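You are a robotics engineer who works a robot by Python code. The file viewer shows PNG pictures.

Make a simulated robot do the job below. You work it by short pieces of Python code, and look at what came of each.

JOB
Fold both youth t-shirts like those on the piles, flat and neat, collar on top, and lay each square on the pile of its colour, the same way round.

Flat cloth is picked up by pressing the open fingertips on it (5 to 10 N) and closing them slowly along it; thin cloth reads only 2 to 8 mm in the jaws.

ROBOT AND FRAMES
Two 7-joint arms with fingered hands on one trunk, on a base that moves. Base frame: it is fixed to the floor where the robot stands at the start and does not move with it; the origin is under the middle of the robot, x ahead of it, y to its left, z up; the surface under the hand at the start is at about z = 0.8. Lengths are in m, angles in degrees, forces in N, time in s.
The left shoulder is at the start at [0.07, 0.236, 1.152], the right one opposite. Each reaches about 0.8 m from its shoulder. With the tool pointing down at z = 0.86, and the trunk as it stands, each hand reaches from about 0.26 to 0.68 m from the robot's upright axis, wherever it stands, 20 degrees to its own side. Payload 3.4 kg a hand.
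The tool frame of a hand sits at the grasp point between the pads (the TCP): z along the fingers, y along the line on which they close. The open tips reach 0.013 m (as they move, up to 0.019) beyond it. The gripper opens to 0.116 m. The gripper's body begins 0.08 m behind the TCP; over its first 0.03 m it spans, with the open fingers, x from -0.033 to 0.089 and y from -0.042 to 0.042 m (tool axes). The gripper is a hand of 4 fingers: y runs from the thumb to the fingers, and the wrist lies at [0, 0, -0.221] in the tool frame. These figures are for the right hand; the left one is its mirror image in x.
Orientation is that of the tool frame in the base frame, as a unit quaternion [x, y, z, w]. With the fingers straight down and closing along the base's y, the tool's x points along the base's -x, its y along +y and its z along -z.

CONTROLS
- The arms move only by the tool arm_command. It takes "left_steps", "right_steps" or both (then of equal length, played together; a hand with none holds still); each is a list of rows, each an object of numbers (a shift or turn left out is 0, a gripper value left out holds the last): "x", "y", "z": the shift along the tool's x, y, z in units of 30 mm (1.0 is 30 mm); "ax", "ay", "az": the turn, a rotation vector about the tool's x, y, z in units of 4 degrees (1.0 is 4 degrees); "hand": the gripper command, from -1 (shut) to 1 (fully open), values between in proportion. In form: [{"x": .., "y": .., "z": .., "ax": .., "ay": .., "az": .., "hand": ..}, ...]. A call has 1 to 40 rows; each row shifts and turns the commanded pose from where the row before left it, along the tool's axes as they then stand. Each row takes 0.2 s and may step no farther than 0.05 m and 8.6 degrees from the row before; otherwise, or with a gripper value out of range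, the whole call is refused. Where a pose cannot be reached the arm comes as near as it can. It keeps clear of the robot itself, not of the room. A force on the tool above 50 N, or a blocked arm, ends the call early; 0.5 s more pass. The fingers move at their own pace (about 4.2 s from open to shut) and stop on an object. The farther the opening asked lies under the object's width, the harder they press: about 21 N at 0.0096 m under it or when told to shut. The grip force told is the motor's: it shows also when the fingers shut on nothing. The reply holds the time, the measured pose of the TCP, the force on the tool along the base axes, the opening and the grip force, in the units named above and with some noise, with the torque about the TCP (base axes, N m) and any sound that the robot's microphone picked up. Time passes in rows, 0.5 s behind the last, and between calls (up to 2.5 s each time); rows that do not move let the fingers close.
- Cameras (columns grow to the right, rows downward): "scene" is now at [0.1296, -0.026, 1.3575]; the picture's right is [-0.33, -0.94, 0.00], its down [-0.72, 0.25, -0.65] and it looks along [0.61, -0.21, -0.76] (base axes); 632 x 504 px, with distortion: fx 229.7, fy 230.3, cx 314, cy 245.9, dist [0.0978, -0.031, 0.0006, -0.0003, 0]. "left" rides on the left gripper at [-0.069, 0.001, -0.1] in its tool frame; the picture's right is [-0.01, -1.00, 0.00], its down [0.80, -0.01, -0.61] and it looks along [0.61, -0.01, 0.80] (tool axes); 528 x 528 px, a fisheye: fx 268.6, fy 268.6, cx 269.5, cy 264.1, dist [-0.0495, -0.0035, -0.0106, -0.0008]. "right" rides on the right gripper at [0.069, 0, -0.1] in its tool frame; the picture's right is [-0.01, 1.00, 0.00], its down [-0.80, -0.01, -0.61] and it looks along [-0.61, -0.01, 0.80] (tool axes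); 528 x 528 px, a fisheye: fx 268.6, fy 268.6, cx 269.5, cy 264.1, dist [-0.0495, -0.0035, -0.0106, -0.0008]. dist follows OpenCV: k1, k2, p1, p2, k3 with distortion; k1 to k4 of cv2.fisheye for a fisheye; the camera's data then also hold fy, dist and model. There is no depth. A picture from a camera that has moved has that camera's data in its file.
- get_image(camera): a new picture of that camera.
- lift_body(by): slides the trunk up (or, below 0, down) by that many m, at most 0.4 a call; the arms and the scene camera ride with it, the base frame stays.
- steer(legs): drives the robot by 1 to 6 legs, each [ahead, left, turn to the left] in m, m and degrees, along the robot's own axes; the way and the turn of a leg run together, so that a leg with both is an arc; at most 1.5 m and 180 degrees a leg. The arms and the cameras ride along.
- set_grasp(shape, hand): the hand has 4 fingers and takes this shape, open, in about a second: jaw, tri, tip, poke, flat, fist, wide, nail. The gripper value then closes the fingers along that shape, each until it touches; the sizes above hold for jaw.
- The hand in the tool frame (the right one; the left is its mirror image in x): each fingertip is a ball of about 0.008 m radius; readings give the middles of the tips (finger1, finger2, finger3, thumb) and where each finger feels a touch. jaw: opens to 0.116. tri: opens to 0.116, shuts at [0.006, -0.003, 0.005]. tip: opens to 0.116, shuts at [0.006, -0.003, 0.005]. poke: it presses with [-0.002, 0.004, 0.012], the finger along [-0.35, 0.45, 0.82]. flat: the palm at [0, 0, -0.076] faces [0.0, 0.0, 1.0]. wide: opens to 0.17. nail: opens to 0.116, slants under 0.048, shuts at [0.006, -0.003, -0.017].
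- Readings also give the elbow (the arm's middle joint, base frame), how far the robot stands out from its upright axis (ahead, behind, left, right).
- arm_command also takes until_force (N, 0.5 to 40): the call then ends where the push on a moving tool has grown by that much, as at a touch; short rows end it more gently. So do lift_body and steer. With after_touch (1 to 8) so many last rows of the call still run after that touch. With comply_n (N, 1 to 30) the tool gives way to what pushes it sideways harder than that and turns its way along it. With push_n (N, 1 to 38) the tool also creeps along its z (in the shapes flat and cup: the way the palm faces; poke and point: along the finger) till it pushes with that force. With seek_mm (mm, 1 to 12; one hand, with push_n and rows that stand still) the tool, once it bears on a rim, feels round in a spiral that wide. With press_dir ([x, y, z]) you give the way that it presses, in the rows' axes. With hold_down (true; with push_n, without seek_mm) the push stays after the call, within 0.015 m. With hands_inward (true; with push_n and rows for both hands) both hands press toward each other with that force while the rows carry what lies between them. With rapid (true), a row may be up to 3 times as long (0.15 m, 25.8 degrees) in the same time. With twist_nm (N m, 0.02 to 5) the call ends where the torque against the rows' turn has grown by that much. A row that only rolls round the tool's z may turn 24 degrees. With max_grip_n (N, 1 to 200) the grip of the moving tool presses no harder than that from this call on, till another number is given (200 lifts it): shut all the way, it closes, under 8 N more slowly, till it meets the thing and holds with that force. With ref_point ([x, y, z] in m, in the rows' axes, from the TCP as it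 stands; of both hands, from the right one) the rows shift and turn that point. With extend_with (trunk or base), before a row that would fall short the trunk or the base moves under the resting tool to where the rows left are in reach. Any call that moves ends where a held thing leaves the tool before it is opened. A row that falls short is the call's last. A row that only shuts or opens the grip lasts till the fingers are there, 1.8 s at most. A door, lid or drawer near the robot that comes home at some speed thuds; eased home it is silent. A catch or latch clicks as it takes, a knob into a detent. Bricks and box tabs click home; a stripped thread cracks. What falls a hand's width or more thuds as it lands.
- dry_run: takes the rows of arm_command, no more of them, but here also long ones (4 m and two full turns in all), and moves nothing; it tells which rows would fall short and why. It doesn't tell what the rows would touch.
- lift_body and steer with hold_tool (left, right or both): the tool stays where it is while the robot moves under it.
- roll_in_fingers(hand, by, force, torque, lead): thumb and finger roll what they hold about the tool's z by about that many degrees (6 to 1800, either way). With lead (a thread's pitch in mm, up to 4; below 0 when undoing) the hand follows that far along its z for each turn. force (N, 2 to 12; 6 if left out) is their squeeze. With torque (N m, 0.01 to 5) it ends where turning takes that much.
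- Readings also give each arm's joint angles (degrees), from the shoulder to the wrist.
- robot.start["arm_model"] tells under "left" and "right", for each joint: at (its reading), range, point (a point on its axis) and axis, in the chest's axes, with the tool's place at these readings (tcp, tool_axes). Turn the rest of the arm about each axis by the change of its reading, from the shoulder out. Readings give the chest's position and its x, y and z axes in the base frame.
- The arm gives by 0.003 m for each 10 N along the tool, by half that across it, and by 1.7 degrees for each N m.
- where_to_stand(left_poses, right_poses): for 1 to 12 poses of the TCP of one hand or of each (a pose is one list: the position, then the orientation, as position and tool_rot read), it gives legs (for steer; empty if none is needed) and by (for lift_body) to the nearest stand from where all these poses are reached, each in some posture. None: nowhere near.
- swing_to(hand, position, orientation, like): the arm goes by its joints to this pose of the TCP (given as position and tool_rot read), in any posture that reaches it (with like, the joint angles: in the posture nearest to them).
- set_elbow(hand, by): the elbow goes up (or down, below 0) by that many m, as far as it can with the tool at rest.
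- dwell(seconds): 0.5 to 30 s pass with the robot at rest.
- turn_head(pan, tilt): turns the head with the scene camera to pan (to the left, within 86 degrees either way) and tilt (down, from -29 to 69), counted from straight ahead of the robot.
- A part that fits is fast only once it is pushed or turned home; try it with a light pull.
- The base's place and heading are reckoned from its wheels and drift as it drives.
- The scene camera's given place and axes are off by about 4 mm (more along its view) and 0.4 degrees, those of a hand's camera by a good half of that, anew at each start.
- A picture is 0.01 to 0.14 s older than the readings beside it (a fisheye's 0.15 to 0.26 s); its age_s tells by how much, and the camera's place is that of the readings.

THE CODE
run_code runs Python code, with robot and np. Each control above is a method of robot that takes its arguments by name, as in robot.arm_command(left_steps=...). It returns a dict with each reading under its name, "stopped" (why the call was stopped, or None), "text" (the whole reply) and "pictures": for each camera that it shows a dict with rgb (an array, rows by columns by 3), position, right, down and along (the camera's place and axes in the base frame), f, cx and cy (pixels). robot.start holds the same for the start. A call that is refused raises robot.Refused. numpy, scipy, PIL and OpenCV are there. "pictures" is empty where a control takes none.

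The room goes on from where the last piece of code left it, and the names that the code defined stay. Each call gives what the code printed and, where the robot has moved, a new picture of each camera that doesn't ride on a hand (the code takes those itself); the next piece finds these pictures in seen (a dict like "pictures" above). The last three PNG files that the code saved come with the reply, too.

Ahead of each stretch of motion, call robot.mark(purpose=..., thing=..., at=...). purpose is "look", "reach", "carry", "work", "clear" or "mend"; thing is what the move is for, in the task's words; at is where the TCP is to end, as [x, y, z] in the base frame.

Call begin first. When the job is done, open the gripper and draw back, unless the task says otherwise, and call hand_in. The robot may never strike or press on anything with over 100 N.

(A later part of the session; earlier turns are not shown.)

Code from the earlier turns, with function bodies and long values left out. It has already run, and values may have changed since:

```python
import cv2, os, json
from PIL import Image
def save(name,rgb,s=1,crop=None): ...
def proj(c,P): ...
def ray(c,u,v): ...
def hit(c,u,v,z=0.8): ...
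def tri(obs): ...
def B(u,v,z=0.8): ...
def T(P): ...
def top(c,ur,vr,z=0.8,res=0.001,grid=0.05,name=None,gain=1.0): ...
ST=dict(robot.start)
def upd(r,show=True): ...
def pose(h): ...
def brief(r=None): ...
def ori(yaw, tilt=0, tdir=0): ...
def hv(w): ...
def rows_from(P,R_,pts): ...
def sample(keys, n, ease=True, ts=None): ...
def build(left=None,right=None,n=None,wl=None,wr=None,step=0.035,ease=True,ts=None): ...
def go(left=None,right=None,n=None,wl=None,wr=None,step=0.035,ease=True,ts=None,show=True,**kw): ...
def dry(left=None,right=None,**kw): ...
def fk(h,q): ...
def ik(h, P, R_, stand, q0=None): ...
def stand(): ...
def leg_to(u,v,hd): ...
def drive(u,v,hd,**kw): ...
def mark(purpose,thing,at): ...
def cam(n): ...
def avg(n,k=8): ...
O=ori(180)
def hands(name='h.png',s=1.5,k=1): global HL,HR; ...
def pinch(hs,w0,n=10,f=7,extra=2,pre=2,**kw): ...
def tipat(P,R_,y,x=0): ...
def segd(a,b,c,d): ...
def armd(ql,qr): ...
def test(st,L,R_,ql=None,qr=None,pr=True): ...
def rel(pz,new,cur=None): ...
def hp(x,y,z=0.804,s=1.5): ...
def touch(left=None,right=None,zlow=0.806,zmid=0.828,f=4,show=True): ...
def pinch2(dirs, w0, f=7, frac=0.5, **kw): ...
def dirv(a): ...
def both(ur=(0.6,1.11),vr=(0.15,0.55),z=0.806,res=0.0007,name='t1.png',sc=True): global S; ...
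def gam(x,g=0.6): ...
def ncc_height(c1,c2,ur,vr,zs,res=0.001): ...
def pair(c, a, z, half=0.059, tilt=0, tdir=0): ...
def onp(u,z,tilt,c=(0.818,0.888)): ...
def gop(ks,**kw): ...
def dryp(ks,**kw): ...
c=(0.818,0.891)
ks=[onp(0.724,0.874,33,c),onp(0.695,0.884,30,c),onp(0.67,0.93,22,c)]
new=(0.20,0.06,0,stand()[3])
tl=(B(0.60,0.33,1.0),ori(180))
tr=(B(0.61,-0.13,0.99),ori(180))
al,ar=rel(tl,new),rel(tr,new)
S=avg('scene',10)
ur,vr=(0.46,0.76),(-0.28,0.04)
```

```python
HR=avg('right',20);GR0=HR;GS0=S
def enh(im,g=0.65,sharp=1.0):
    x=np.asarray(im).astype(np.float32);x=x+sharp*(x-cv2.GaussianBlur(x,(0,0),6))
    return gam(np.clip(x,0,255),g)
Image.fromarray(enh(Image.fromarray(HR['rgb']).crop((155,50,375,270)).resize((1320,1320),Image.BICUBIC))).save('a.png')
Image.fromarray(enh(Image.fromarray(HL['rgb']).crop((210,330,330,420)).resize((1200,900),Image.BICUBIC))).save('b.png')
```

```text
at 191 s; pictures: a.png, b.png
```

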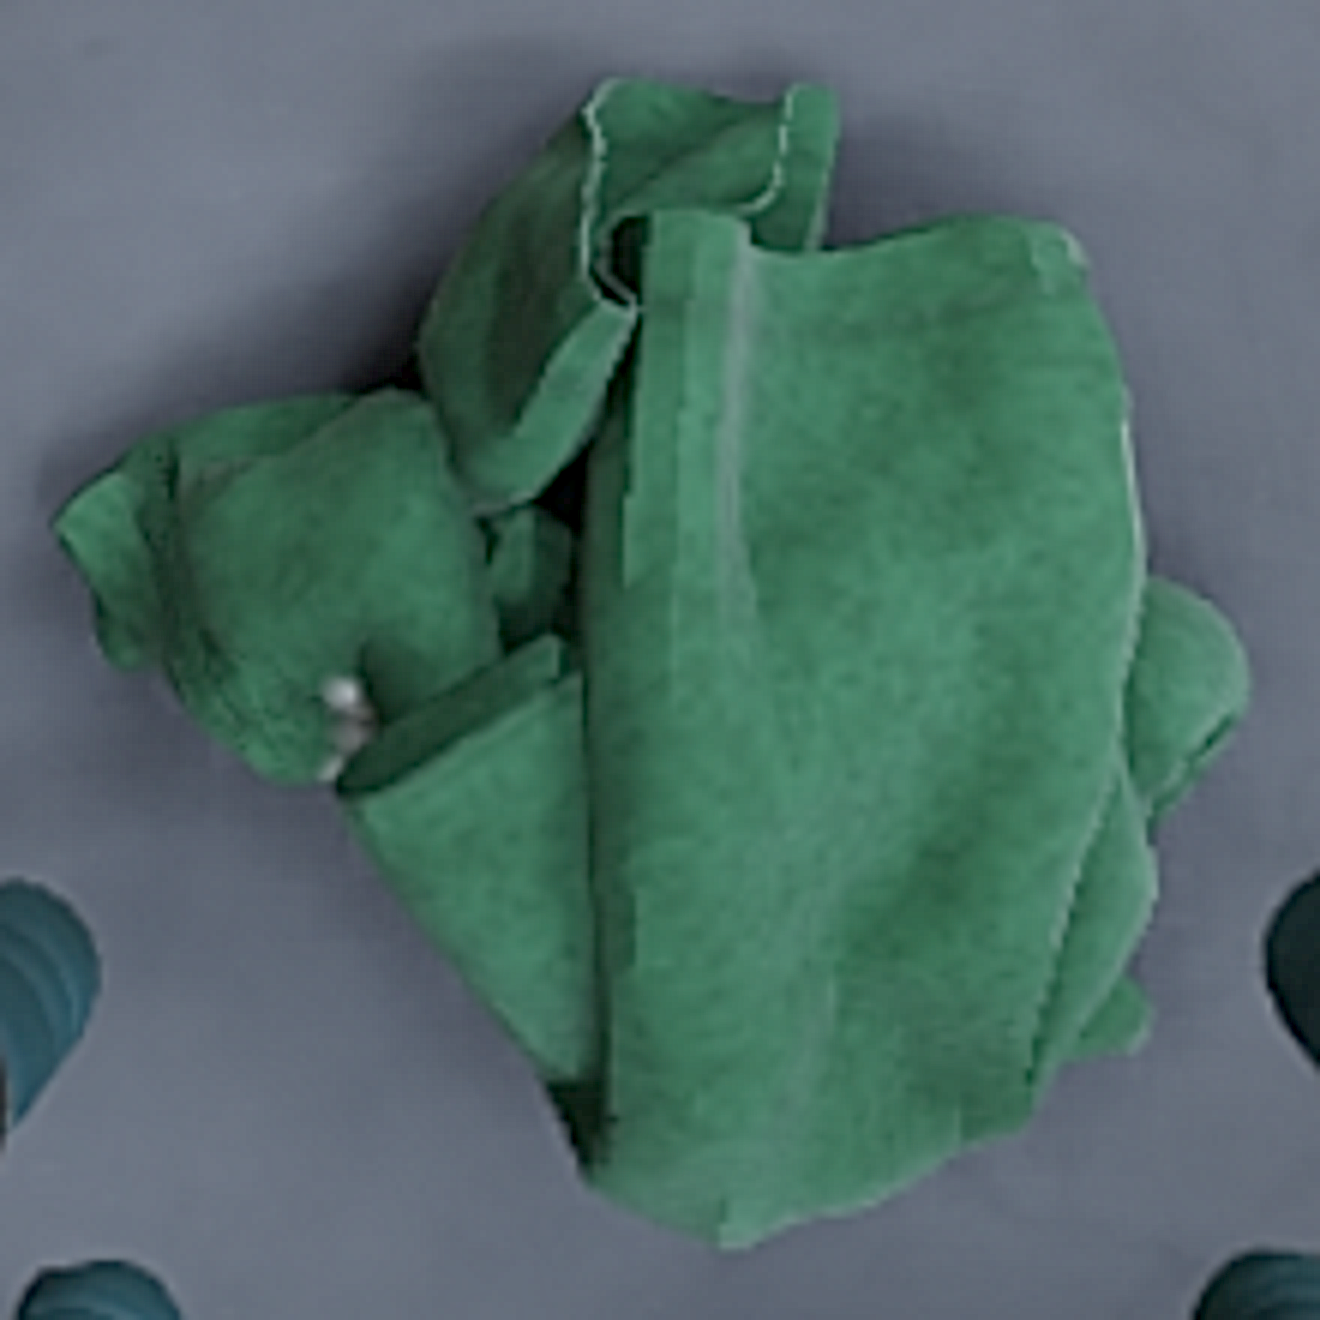

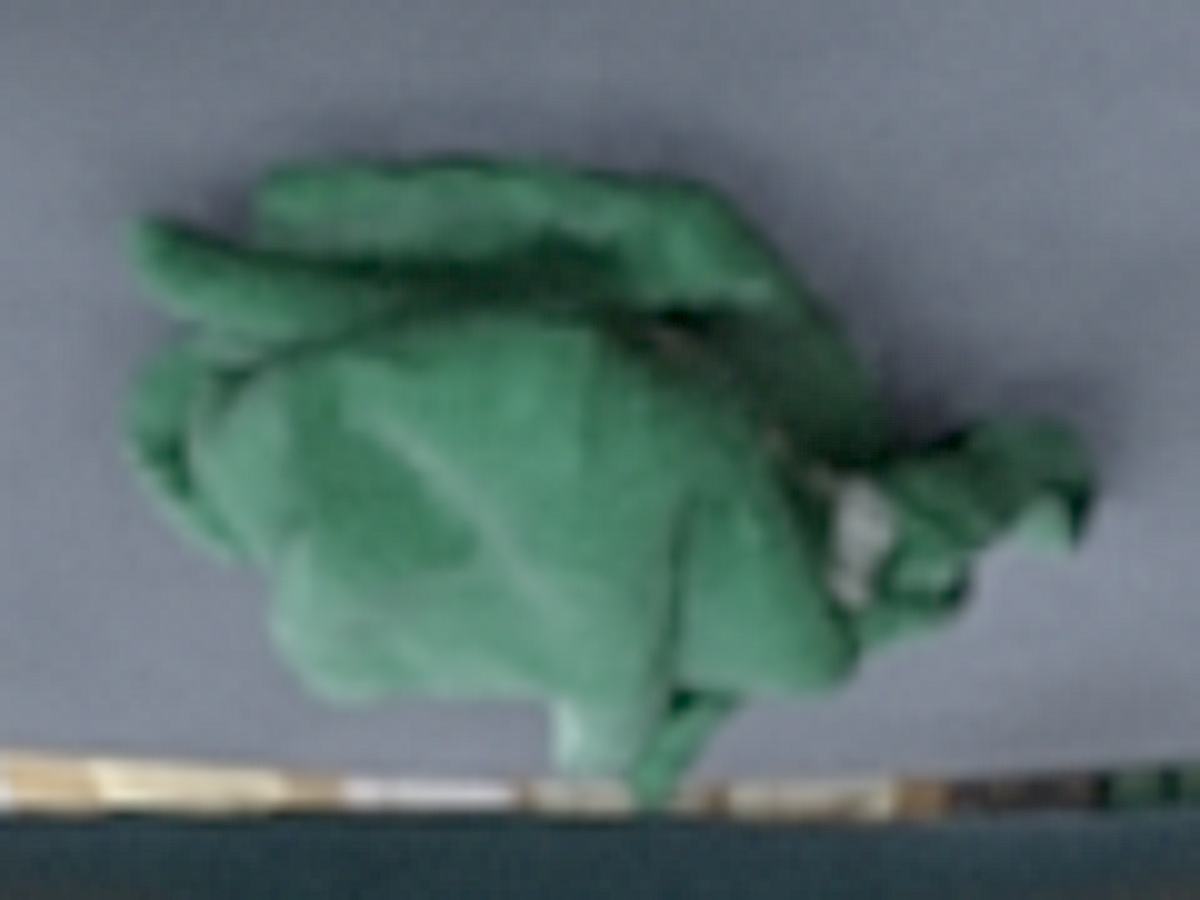

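```python
mark('reach','green t-shirt sleeves',B(0.605,-0.215,0.83))
kl=[(B(0.56,0.015,0.905),O)];kr=[(B(0.605,-0.225,0.915),O)]
d=dry(left=kl,right=kr,step=0.045)
go(left=kl,right=kr,step=0.045,wl=0.06,wr=0.07)
hands(k=10);GL1,GR1=HL,HR
Image.fromarray(enh(Image.fromarray(HL['rgb']).crop((150,110,450,410)).resize((1200,1200),Image.BICUBIC))).save('a.png')
Image.fromarray(enh(Image.fromarray(HR['rgb']).crop((110,90,410,390)).resize((1200,1200),Image.BICUBIC))).save('b.png')
```

```text
10 rows: every row is in reach
left fingertips at the last pose, as now bent (base frame): [[0.512, -0.148, 0.9], [0.499, -0.184, 0.9], [0.552, -0.203, 0.9], [0.564, -0.167, 0.901]]
right fingertips at the last pose, as now bent (base frame): [[0.437, -0.417, 0.909], [0.449, -0.381, 0.909], [0.549, -0.417, 0.91], [0.537, -0.452, 0.909]]
t=193.9 stop=None 
 l T=[0.5595 0.0147 0.905 ] zdir=[-0.  0. -1.] ydir=[-1.  0.  0.] w=0.0594 g=0.2 F=[ 0.3 -0.4  0. ] q=[ 84  10 -92 102 -96  88  92]
 r T=[ 0.6047 -0.2255  0.9146] zdir=[-0.    0.01 -1.  ] ydir=[-1. -0.  0.] w=0.0702 g=0.0 F=[ 1.1 -0.8  0.4] q=[  95   73 -102  120  -92   83   46]
 base T=[0.198 0.063] hd=0.0 chestz=1.171
  >left joints allow a turn about the tool's z of: [260.0, -80.0]
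  >right joints allow a turn about the tool's z of: [120.0, -210.0]
at 194 s; pictures: scene, h.png, a.png, b.png
```

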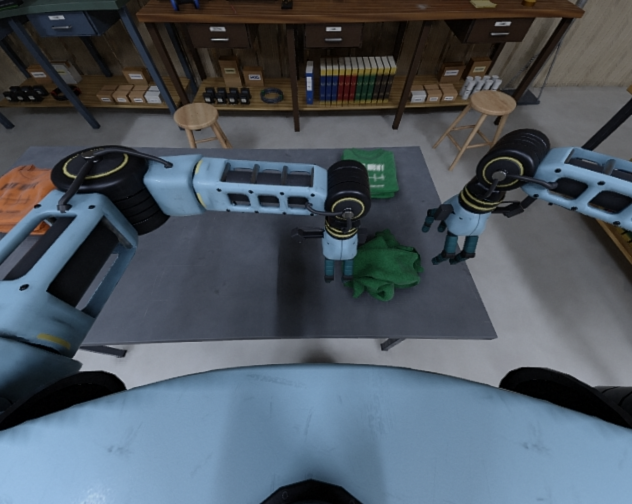

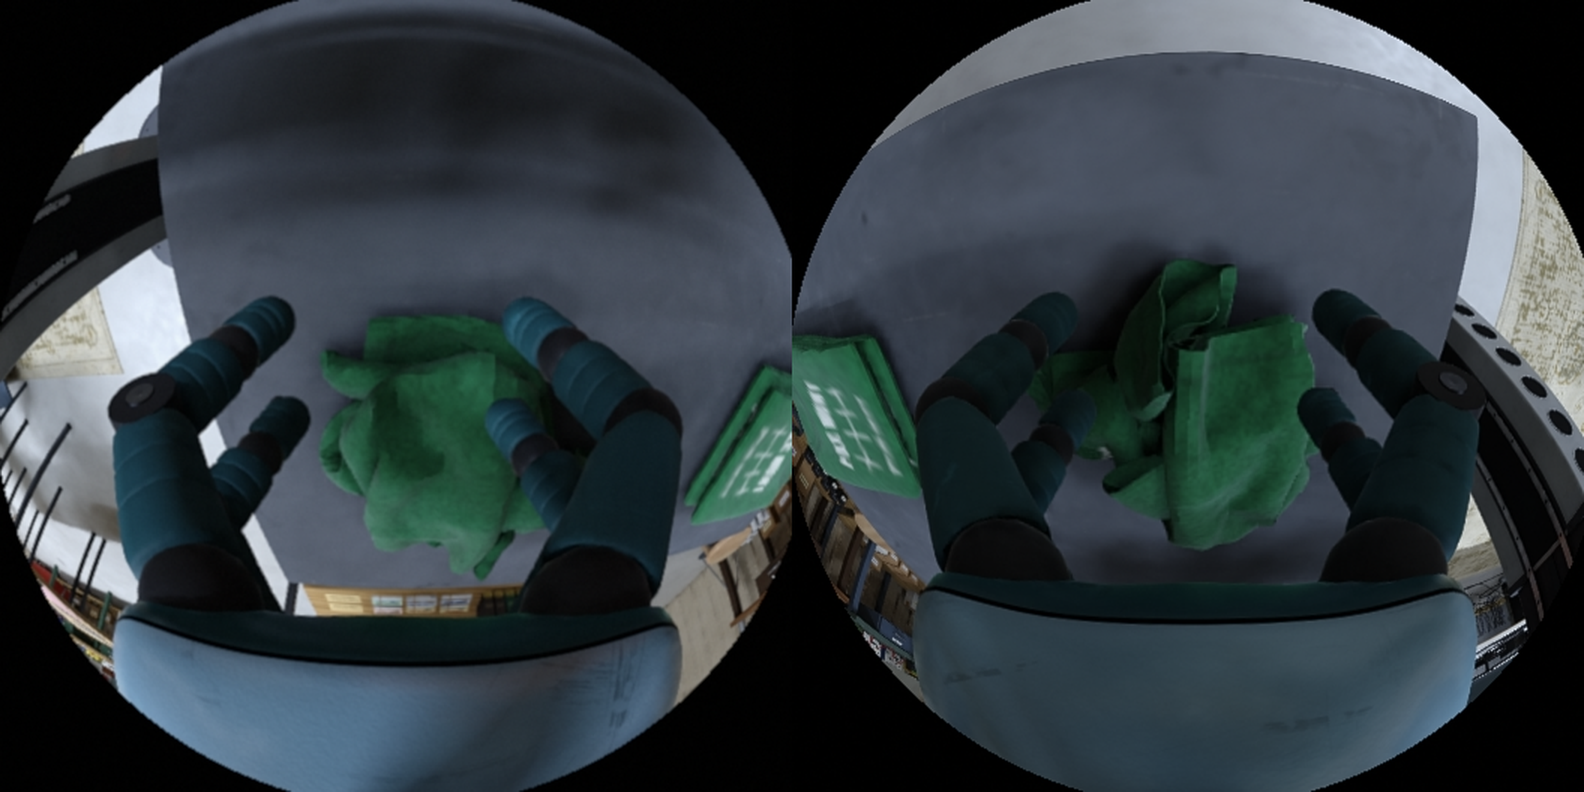

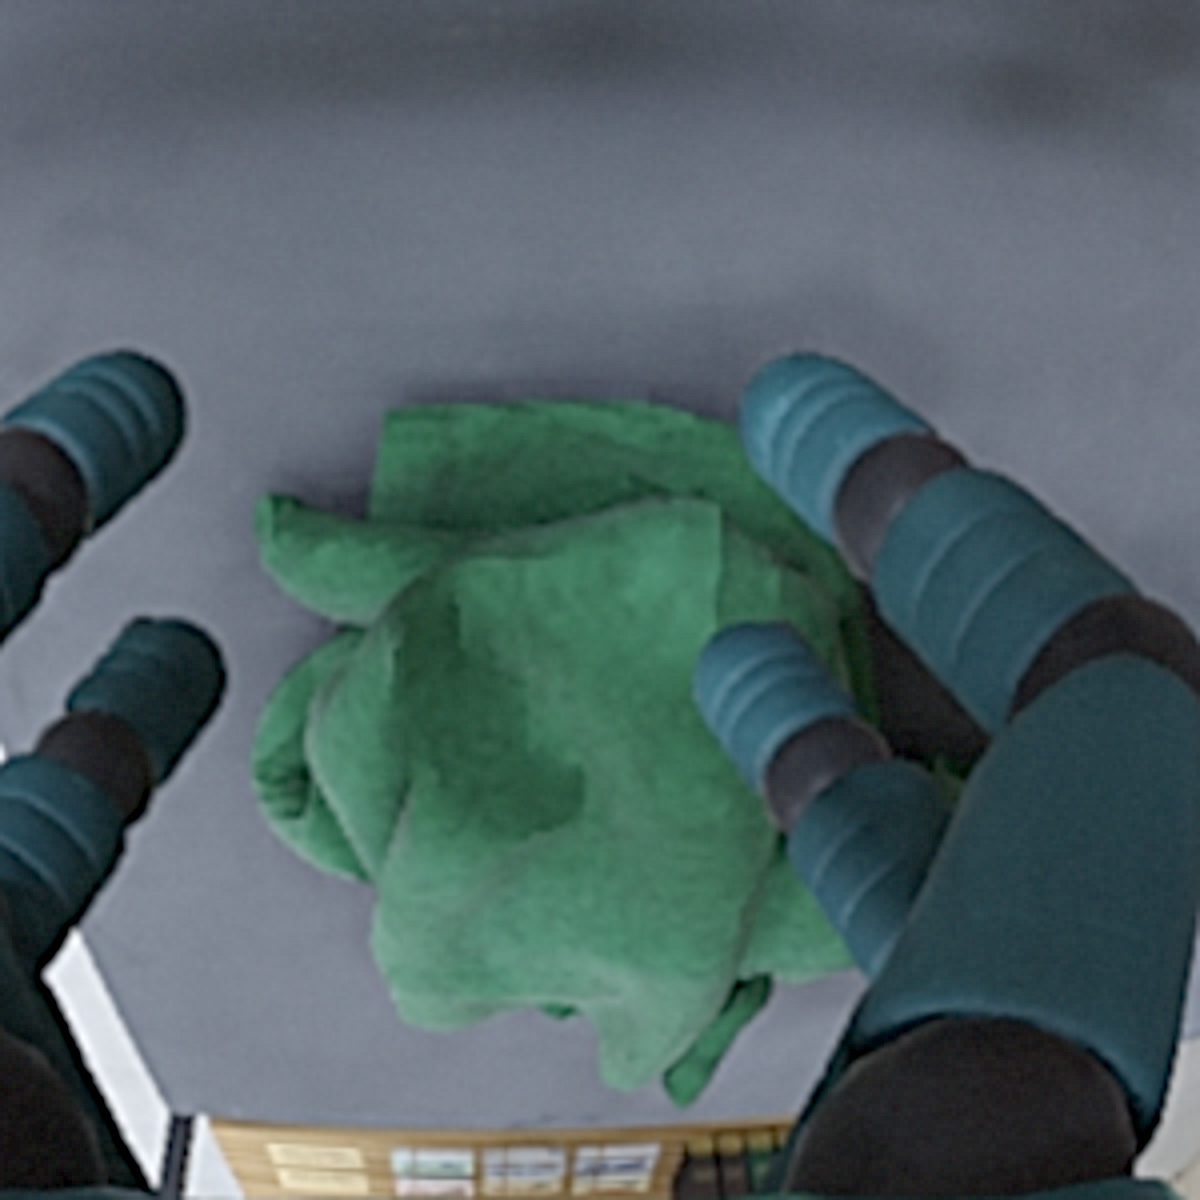

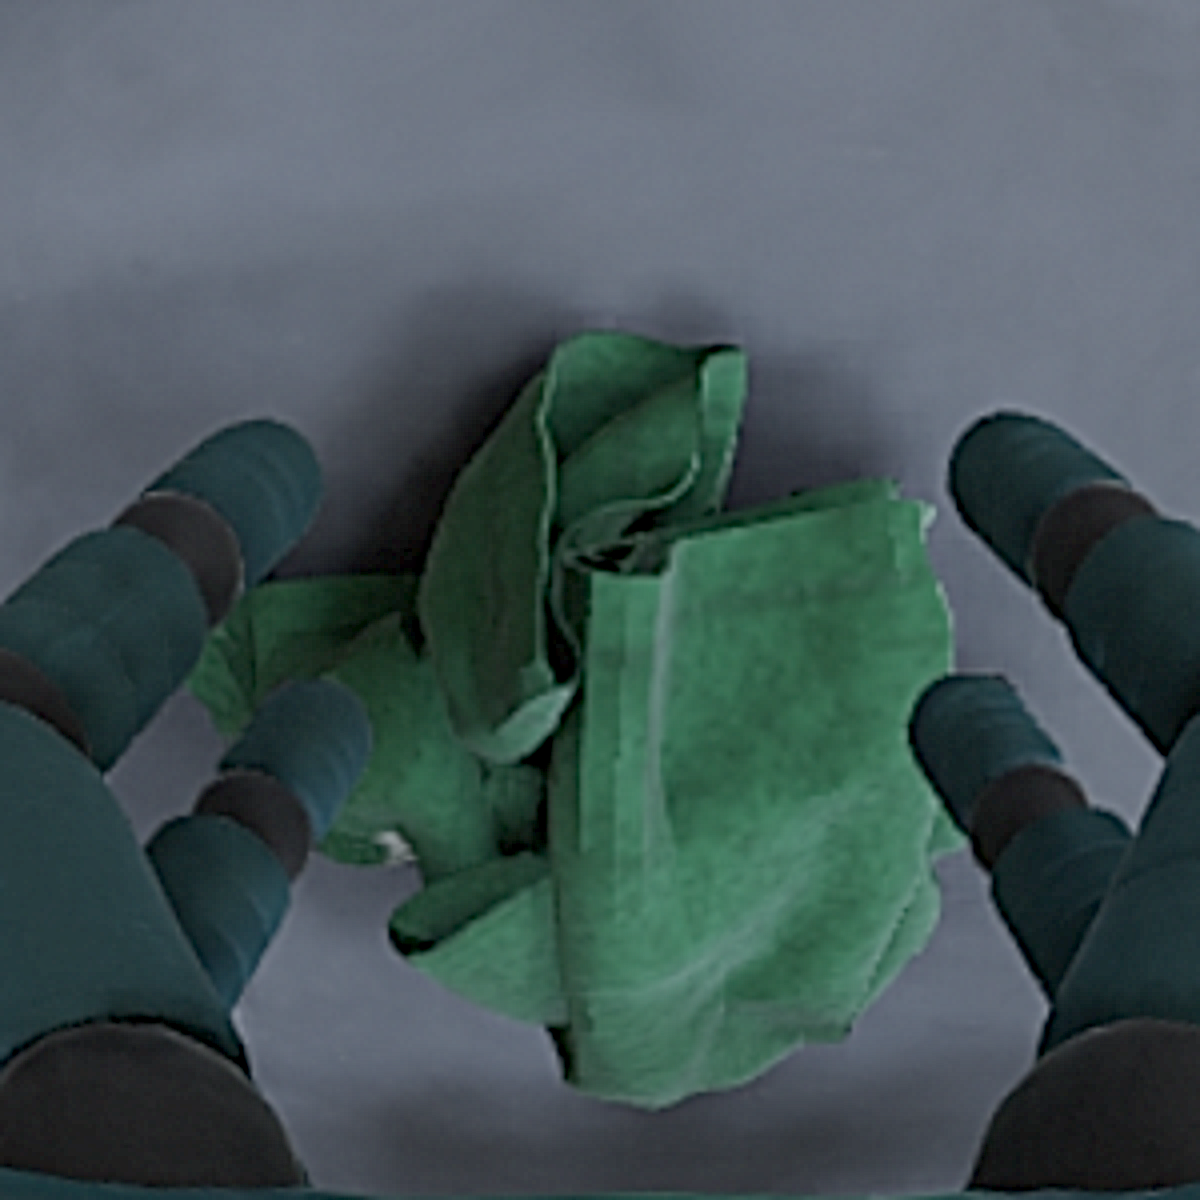

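```python
def g0(x,y): return (GR0,155+x/6-0.5,50+y/6-0.5)
def g1(x,y): return (GR1,110+x/4-0.5,90+y/4-0.5)
def gl(x,y): return (GL1,150+x/4-0.5,110+y/4-0.5)
def tt(n,*o):
    X,e=tri(list(o));print(n,np.round(T(X),3),e)
tt('A',g0(605,82),g1(562,342));tt('B',g0(830,88),g1(742,350));tt('C',g0(632,310),g1(575,690),gl(682,1100));tt('B2',g0(770,200),g1(690,475));tt('mid outer',g0(590,250),g1(545,600))
tt('hemcurl',g0(745,215),g1(665,572),gl(630,1088));tt('hem near',g0(1075,232),g1(930,508),gl(420,1025));tt('cone',g0(340,790),g1(390,930));tt('neck',g0(55,520),g1(188,685))
tt('top left',g0(730,1248),g1(655,1105),gl(716,505))
print('L tip',T(hit(*gl(385,412),0.804)),T(hit(*gl(385,412),0.81)),'edge',T(hit(*gl(650,402),0.806)),'cuff in',T(hit(*gl(368,515),0.804)))
sx=lambda x,y:(GS0,x,y)
tt('Lpoint',gl(262,498),(GS0,*proj(GS0,B(0.514,-0.033,0.82))))
```

```text
A [ 0.622 -0.225  0.805] [array([0.9, 0. ]), array([-1., -0.])]
B [ 0.585 -0.224  0.807] [array([ 0.5, -0. ]), array([-0.5, -0. ])]
C [ 0.617 -0.184  0.87 ] [array([-0.4, -1.2]), array([-0.3,  1.6]), array([-0.5, -0.5])]
B2 [ 0.596 -0.201  0.82 ] [array([ 0.4, -0. ]), array([-0.4, -0. ])]
mid outer [ 0.623 -0.192  0.852] [array([ 0.3, -0. ]), array([-0.3,  0. ])]
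hemcurl [ 0.603 -0.199  0.858] [array([-1.6, -1.8]), array([-2.2,  2.7]), array([-2.4, -0.6])]
hem near [ 0.547 -0.2    0.833] [array([ 2.5, -1.2]), array([1.9, 1.6]), array([ 3.1, -1.2])]
cone [ 0.662 -0.111  0.862] [array([-0.2, -0. ]), array([0.2, 0. ])]
neck [ 0.715 -0.153  0.825] [array([2.1, 0. ]), array([-2.2,  0.1])]
top left [ 0.602 -0.012  0.847] [array([0.5, 1.1]), array([ 0.1, -1. ]), array([0.9, 0.7])]
L tip [ 0.54037985 -0.01537821  0.804     ] [ 0.54094912 -0.01242294  0.81      ] edge [ 0.59508459 -0.01131754  0.806     ] cuff in [ 0.53566356 -0.04069542  0.804     ]
Lpoint [ 0.515 -0.033  0.813] [array([1.3, 1.9]), array([-0.6,  0.5])]
at 194 s; pictures: none, as the robot has not moved
```

```python
pl=(B(0.552,-0.002),O);pr=(B(0.605,-0.232),O)
go(left=[(B(0.552,0.006,0.865),O),(B(0.552,-0.002,0.835),O)],right=[(B(0.605,-0.234,0.875),O),(B(0.605,-0.232,0.835),O)],n=7,wl=0.028,wr=0.046,show=False)
r=touch(left=pl,right=pr)
hands(k=4)
Image.fromarray(enh(np.hstack([Image.fromarray(c['rgb']).crop((150,130,390,370)).resize((840,840),Image.BICUBIC) for c in(HL,HR)]))).save('a.png')
```

```text
t=197.4 stop=stopped in row 4 (left hand): the force on the tool changed by as much as was asked; the commanded pose now lies on the row's line, as far along as the tool got 
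 l T=[ 0.552  -0.0027  0.8152] zdir=[-0. -0. -1.] ydir=[-1. -0.  0.] w=0.0270 g=0.0 F=[-0.1  0.1  1.6] q=[  76    5 -100   94 -105   80   92]
 r T=[ 0.6056 -0.2324  0.8143] zdir=[ 0.  0. -1.] ydir=[-1. -0. -0.] w=0.0462 g=0.1 F=[-0.1  0.2  0.7] q=[  85   69 -110  114 -102   69   47]
 base T=[0.198 0.063] hd=0.0 chestz=1.171
  >left joints allow a turn about the tool's z of: [260.0, -110.0]
  >right joints allow a turn about the tool's z of: [120.0, -220.0]
  >stopped in row 4 (left hand): the force on the tool changed by as much as was asked; the commanded pose now lies on the row's line, as far along as the tool got
at 197 s; pictures: scene, h.png, a.png
```

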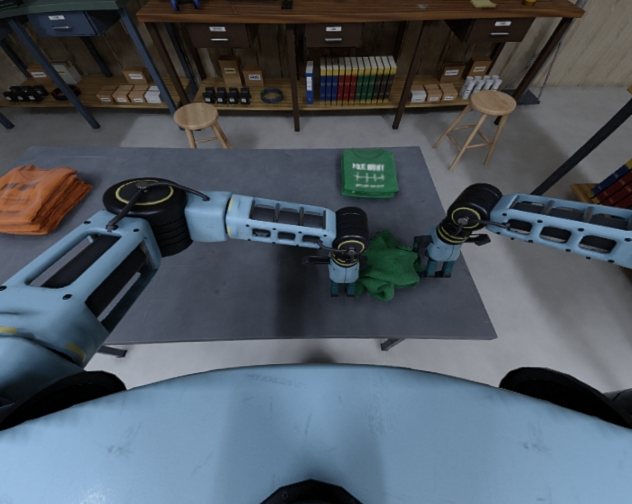

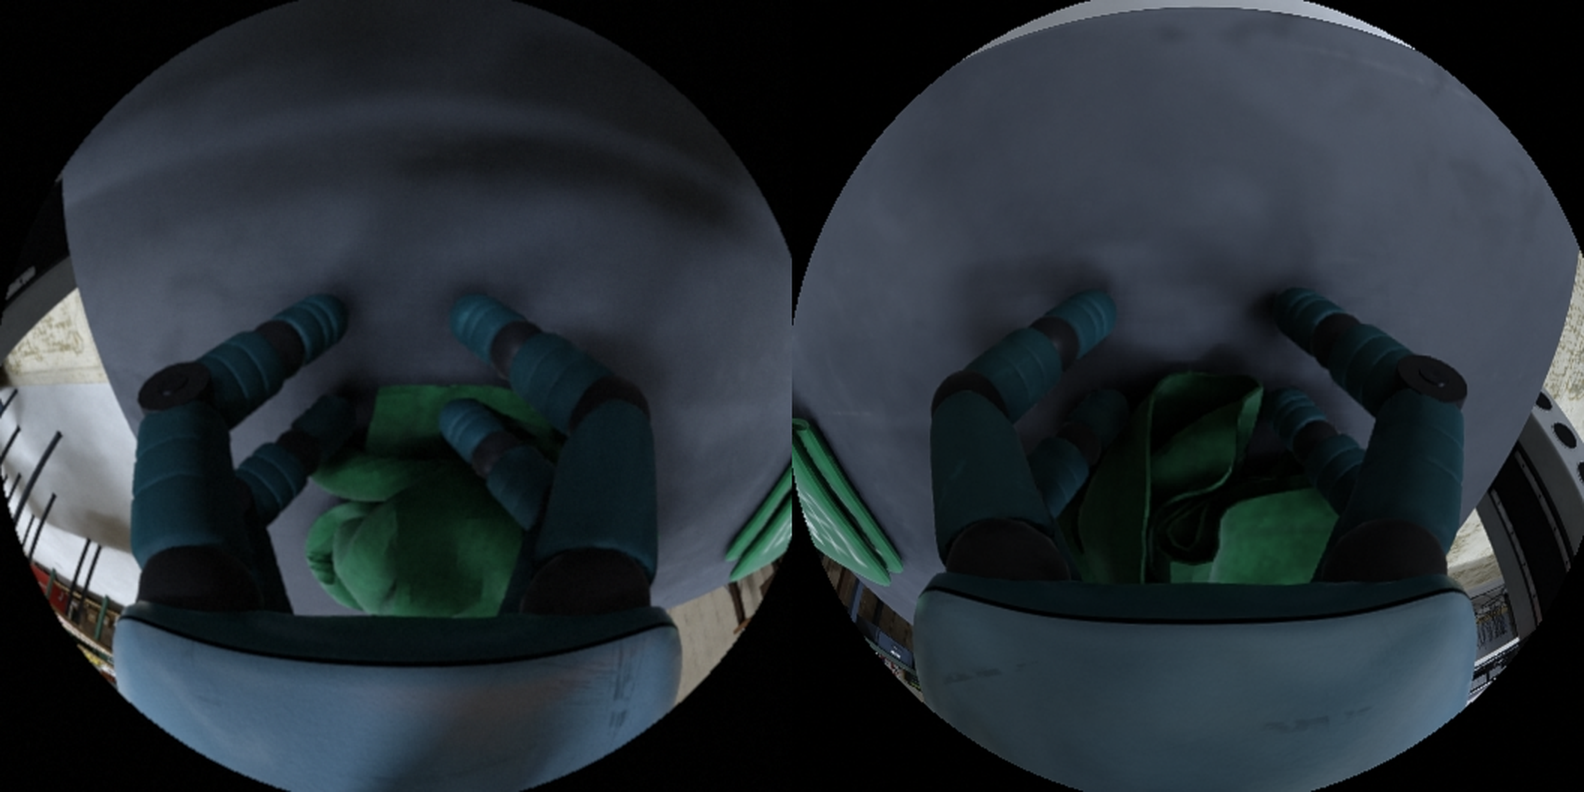

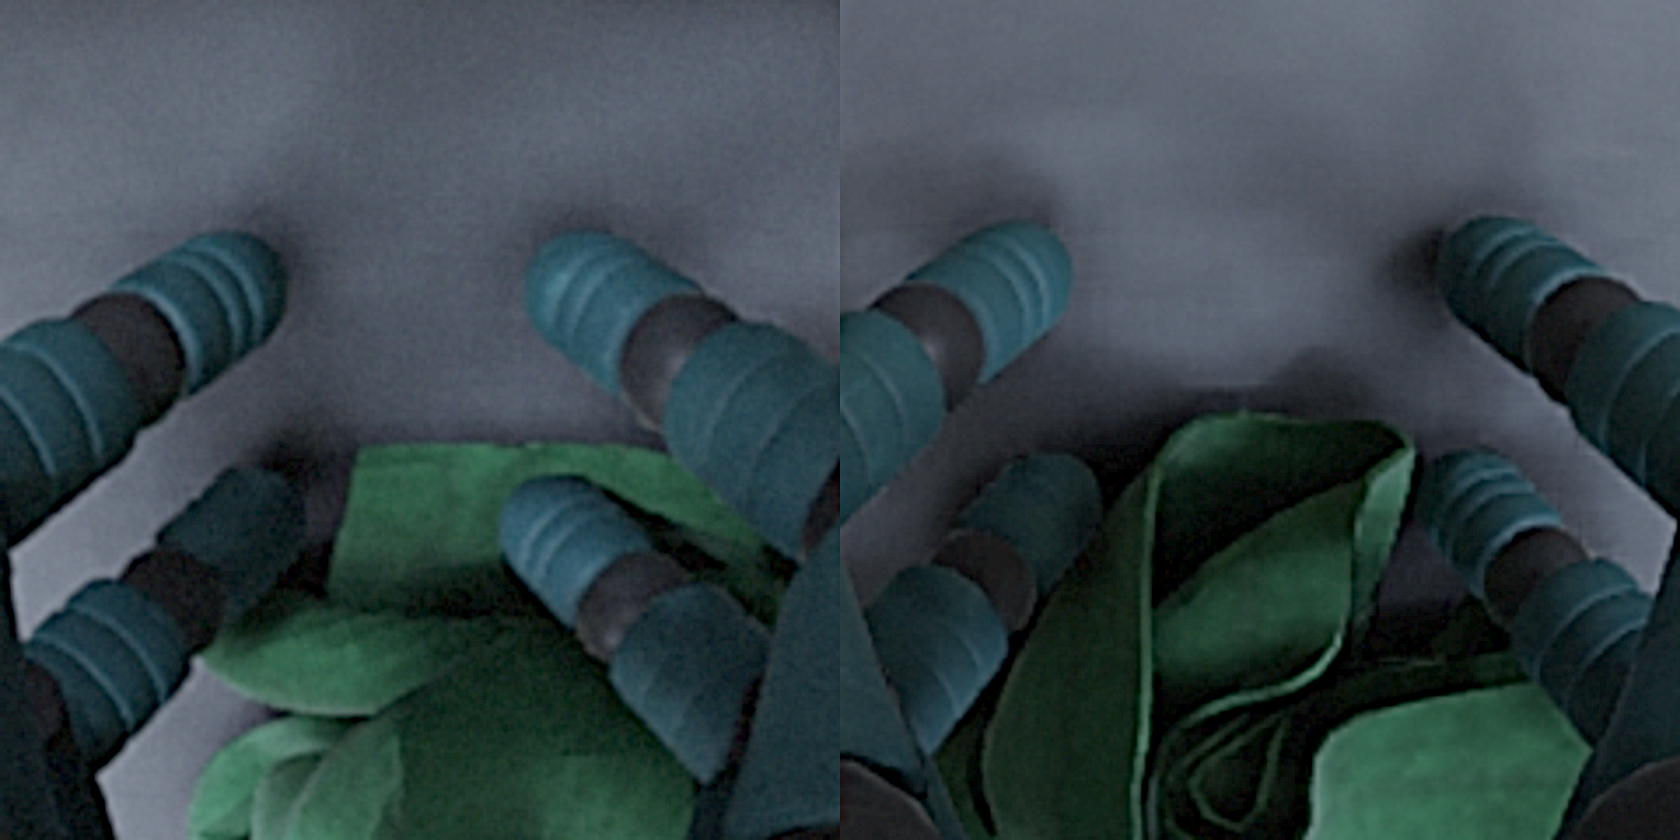

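```python
def pinch3(spec,f=6,**kw):
    # spec: hand -> (w0, direction or None, frac); all hands shut in the same rows
    n=int(np.ceil((max(s[0] for s in spec.values())-0.012)/0.004));out={}
    for h,(w0,dv,frac) in spec.items():
        dv=np.zeros(3) if dv is None else pose(h)[1].inv().apply(dv)
        def row(s,w):
            d=dv*s*frac/0.03;return dict(x=float(d[0]),y=float(d[1]),z=0.0,hand=hv(w))
        m=int((w0-0.012)/0.004+1e-6);rows=[row(0,w0)]*(3+2*(n-m));prev=w0
        for i in range(m):
            w=w0-0.004*(i+1);rows+=[row(0.002,w)]*2;prev=w
        rows+=[row((prev-0.002)/3,0)]*3+[row(0,0)]*2
        out[h+'_steps']=rows
    return upd(robot.arm_command(**out,push_n=f,**kw))
r=pinch3(dict(left=(0.028,None,0),right=(0.046,None,0)),f=6,max_grip_n=12)
print(ST['left_fingertips'],ST['right_fingertips'])
hands(k=4)
def zoom(box=(150,130,390,370),s=840): Image.fromarray(enh(np.hstack([Image.fromarray(c['rgb']).crop(box).resize((s,s),Image.BICUBIC) for c in(HL,HR)]))).save('a.png')
zoom()
```

```text
t=203.2 stop=stopped in row 21 (right hand): the held thing left the tool; the commanded pose is now the measured one 
 l T=[ 0.552  -0.0028  0.8146] zdir=[-0.   -0.01 -1.  ] ydir=[-1. -0.  0.] w=0.0124 g=0.0 F=[-0.8 -0.1  3.8] q=[  76    5 -100   94 -105   79   92]
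 r T=[ 0.606  -0.2315  0.8141] zdir=[ 0.01 -0.   -1.  ] ydir=[-1.    0.01 -0.01] w=0.0143 g=0.0 F=[ 0.5 -0.6  4.9] q=[  85   69 -109  114 -102   69   48]
 base T=[0.198 0.063] hd=0.0 chestz=1.171
  >left_mean force: [0.24, 0.19, 5.26]
  >right_mean force: [0.11, -0.88, 5.3]
  >right_touch: [[0.0165, 0.0163, 0.0131], [-0.0192, 0.0158, 0.0137], [-0.0192, -0.0158, 0.0144], [0.0159, -0.0171, 0.0148]]
  >left joints allow a turn about the tool's z of: [260.0, -110.0]
  >right joints allow a turn about the tool's z of: [120.0, -220.0]
  >stopped in row 21 (right hand): the held thing left the tool; the commanded pose is now the measured one
[[-0.0195, 0.0138, 0.0038], [0.0183, 0.0132, 0.0051], [0.0193, -0.0128, 0.0029], [-0.0188, -0.0142, 0.0045]] [[0.0192, 0.0134, 0.0055], [-0.0191, 0.015, 0.0051], [-0.0191, -0.0152, 0.0052], [0.0187, -0.0166, 0.0054]]
at 203 s; pictures: scene, h.png, a.png
```

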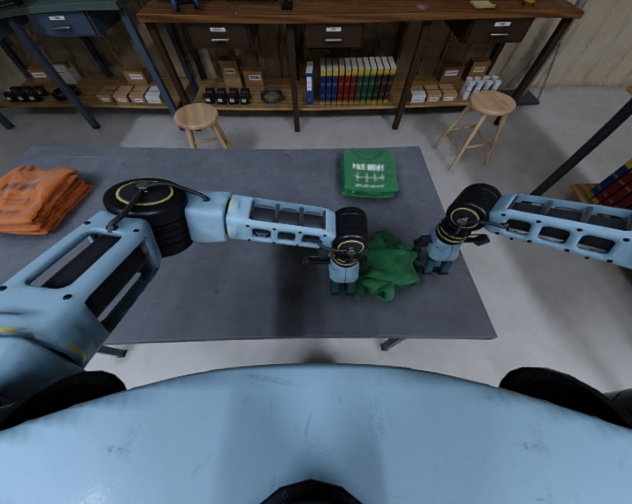

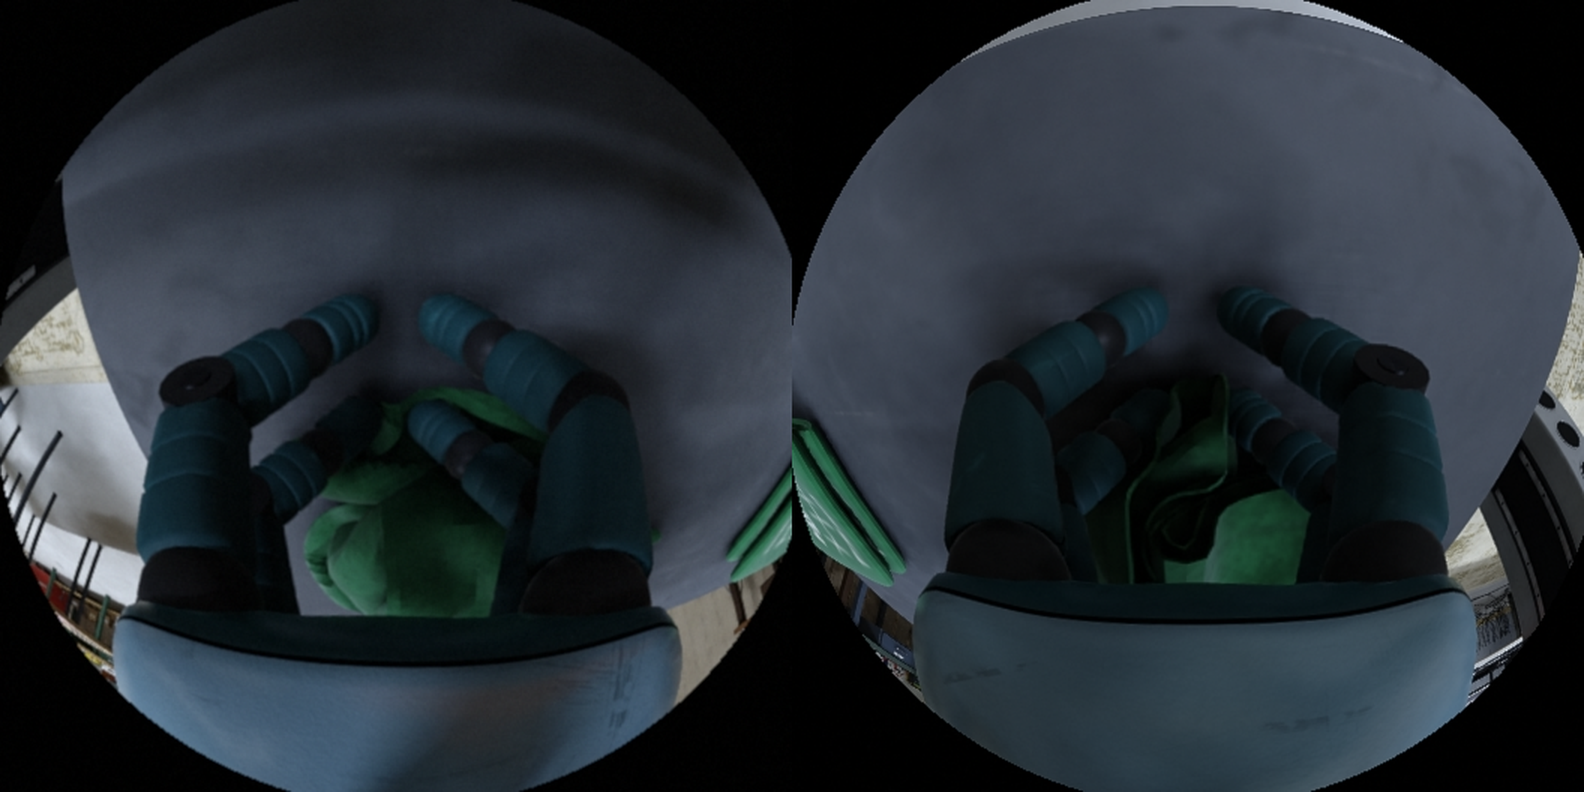

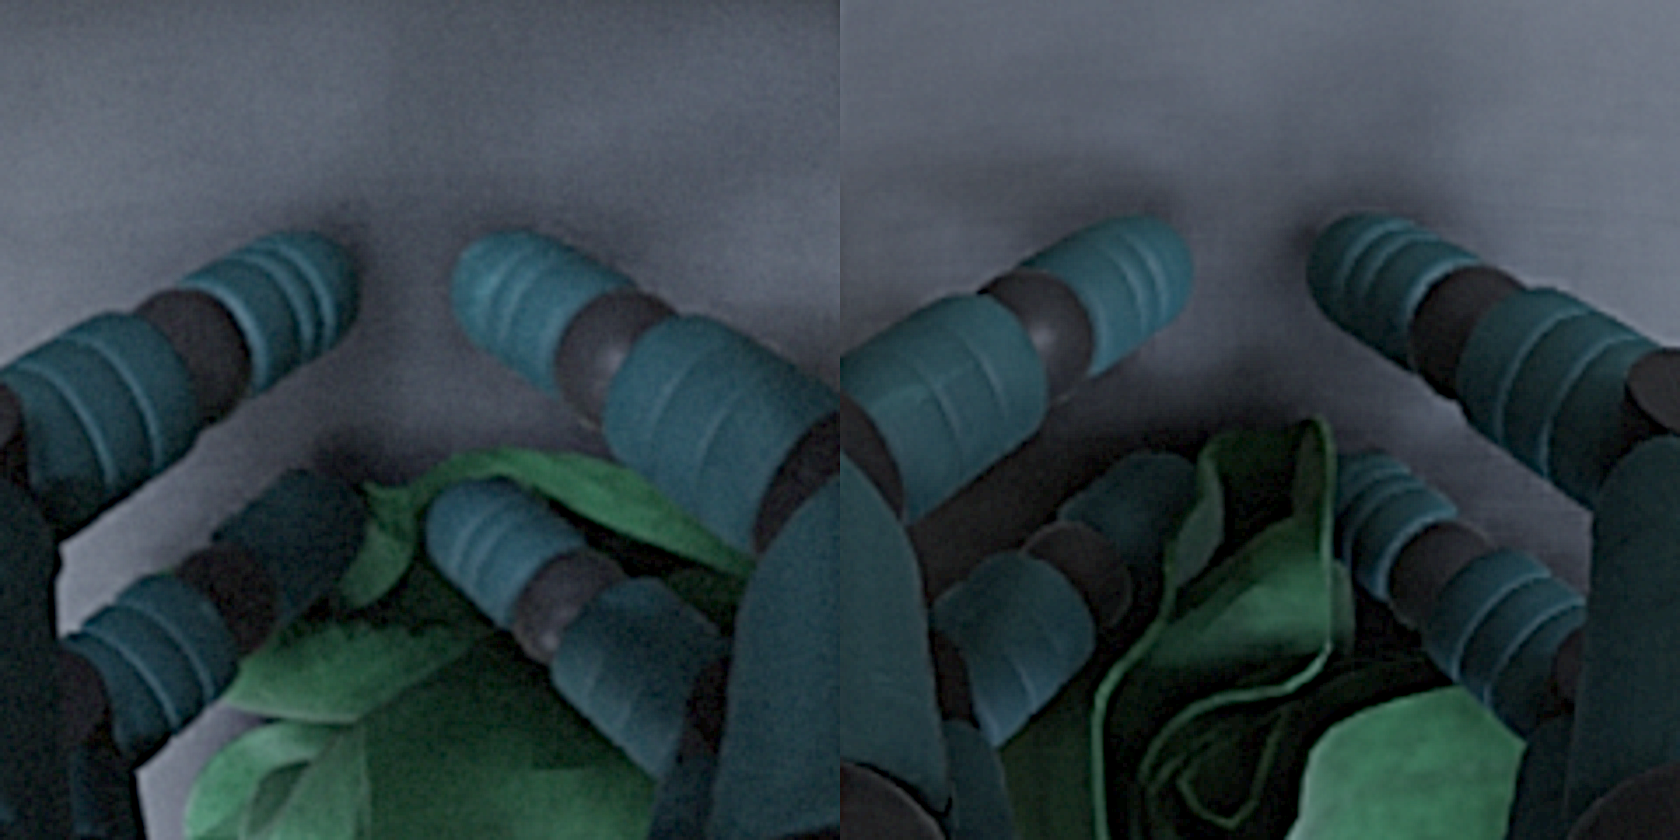

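```python
rows=[dict(hand=-1.0)]*3
r=upd(robot.arm_command(left_steps=rows,right_steps=rows,push_n=4,max_grip_n=12))
print(ST['left_fingertips'],ST['right_fingertips'])
hands(k=4);zoom()
```

```text
t=209.0 stop=None 
 l T=[ 0.5526 -0.0027  0.8162] zdir=[-0.   -0.01 -1.  ] ydir=[-1. -0.  0.] w=0.0000 g=12.4 F=[ 0.4 -0.2  2.3] q=[  76    5 -100   94 -105   79   92]
 r T=[ 0.6066 -0.2314  0.8158] zdir=[ 0.01 -0.   -1.  ] ydir=[-1.    0.01 -0.01] w=0.0000 g=12.4 F=[ 0.7 -0.9  2.8] q=[  85   69 -109  114 -102   69   48]
 base T=[0.198 0.063] hd=0.0 chestz=1.171
  >left_mean force: [0.13, -0.17, 2.44]
  >right_mean force: [0.3, -1.11, 2.95]
  >right_touch: [-, -, [-0.019, -0.0107, 0.0163], -]
  >left joints allow a turn about the tool's z of: [260.0, -110.0]
  >right joints allow a turn about the tool's z of: [120.0, -220.0]
[[-0.0188, 0.0065, 0.0053], [0.0191, 0.0071, 0.0061], [0.0184, -0.0086, 0.0056], [-0.0187, -0.0039, 0.0046]] [[0.0193, 0.0071, 0.0062], [-0.0192, 0.0086, 0.0057], [-0.0191, -0.0084, 0.0065], [0.019, -0.003, 0.0066]]
at 209 s; pictures: scene, h.png, a.png
```

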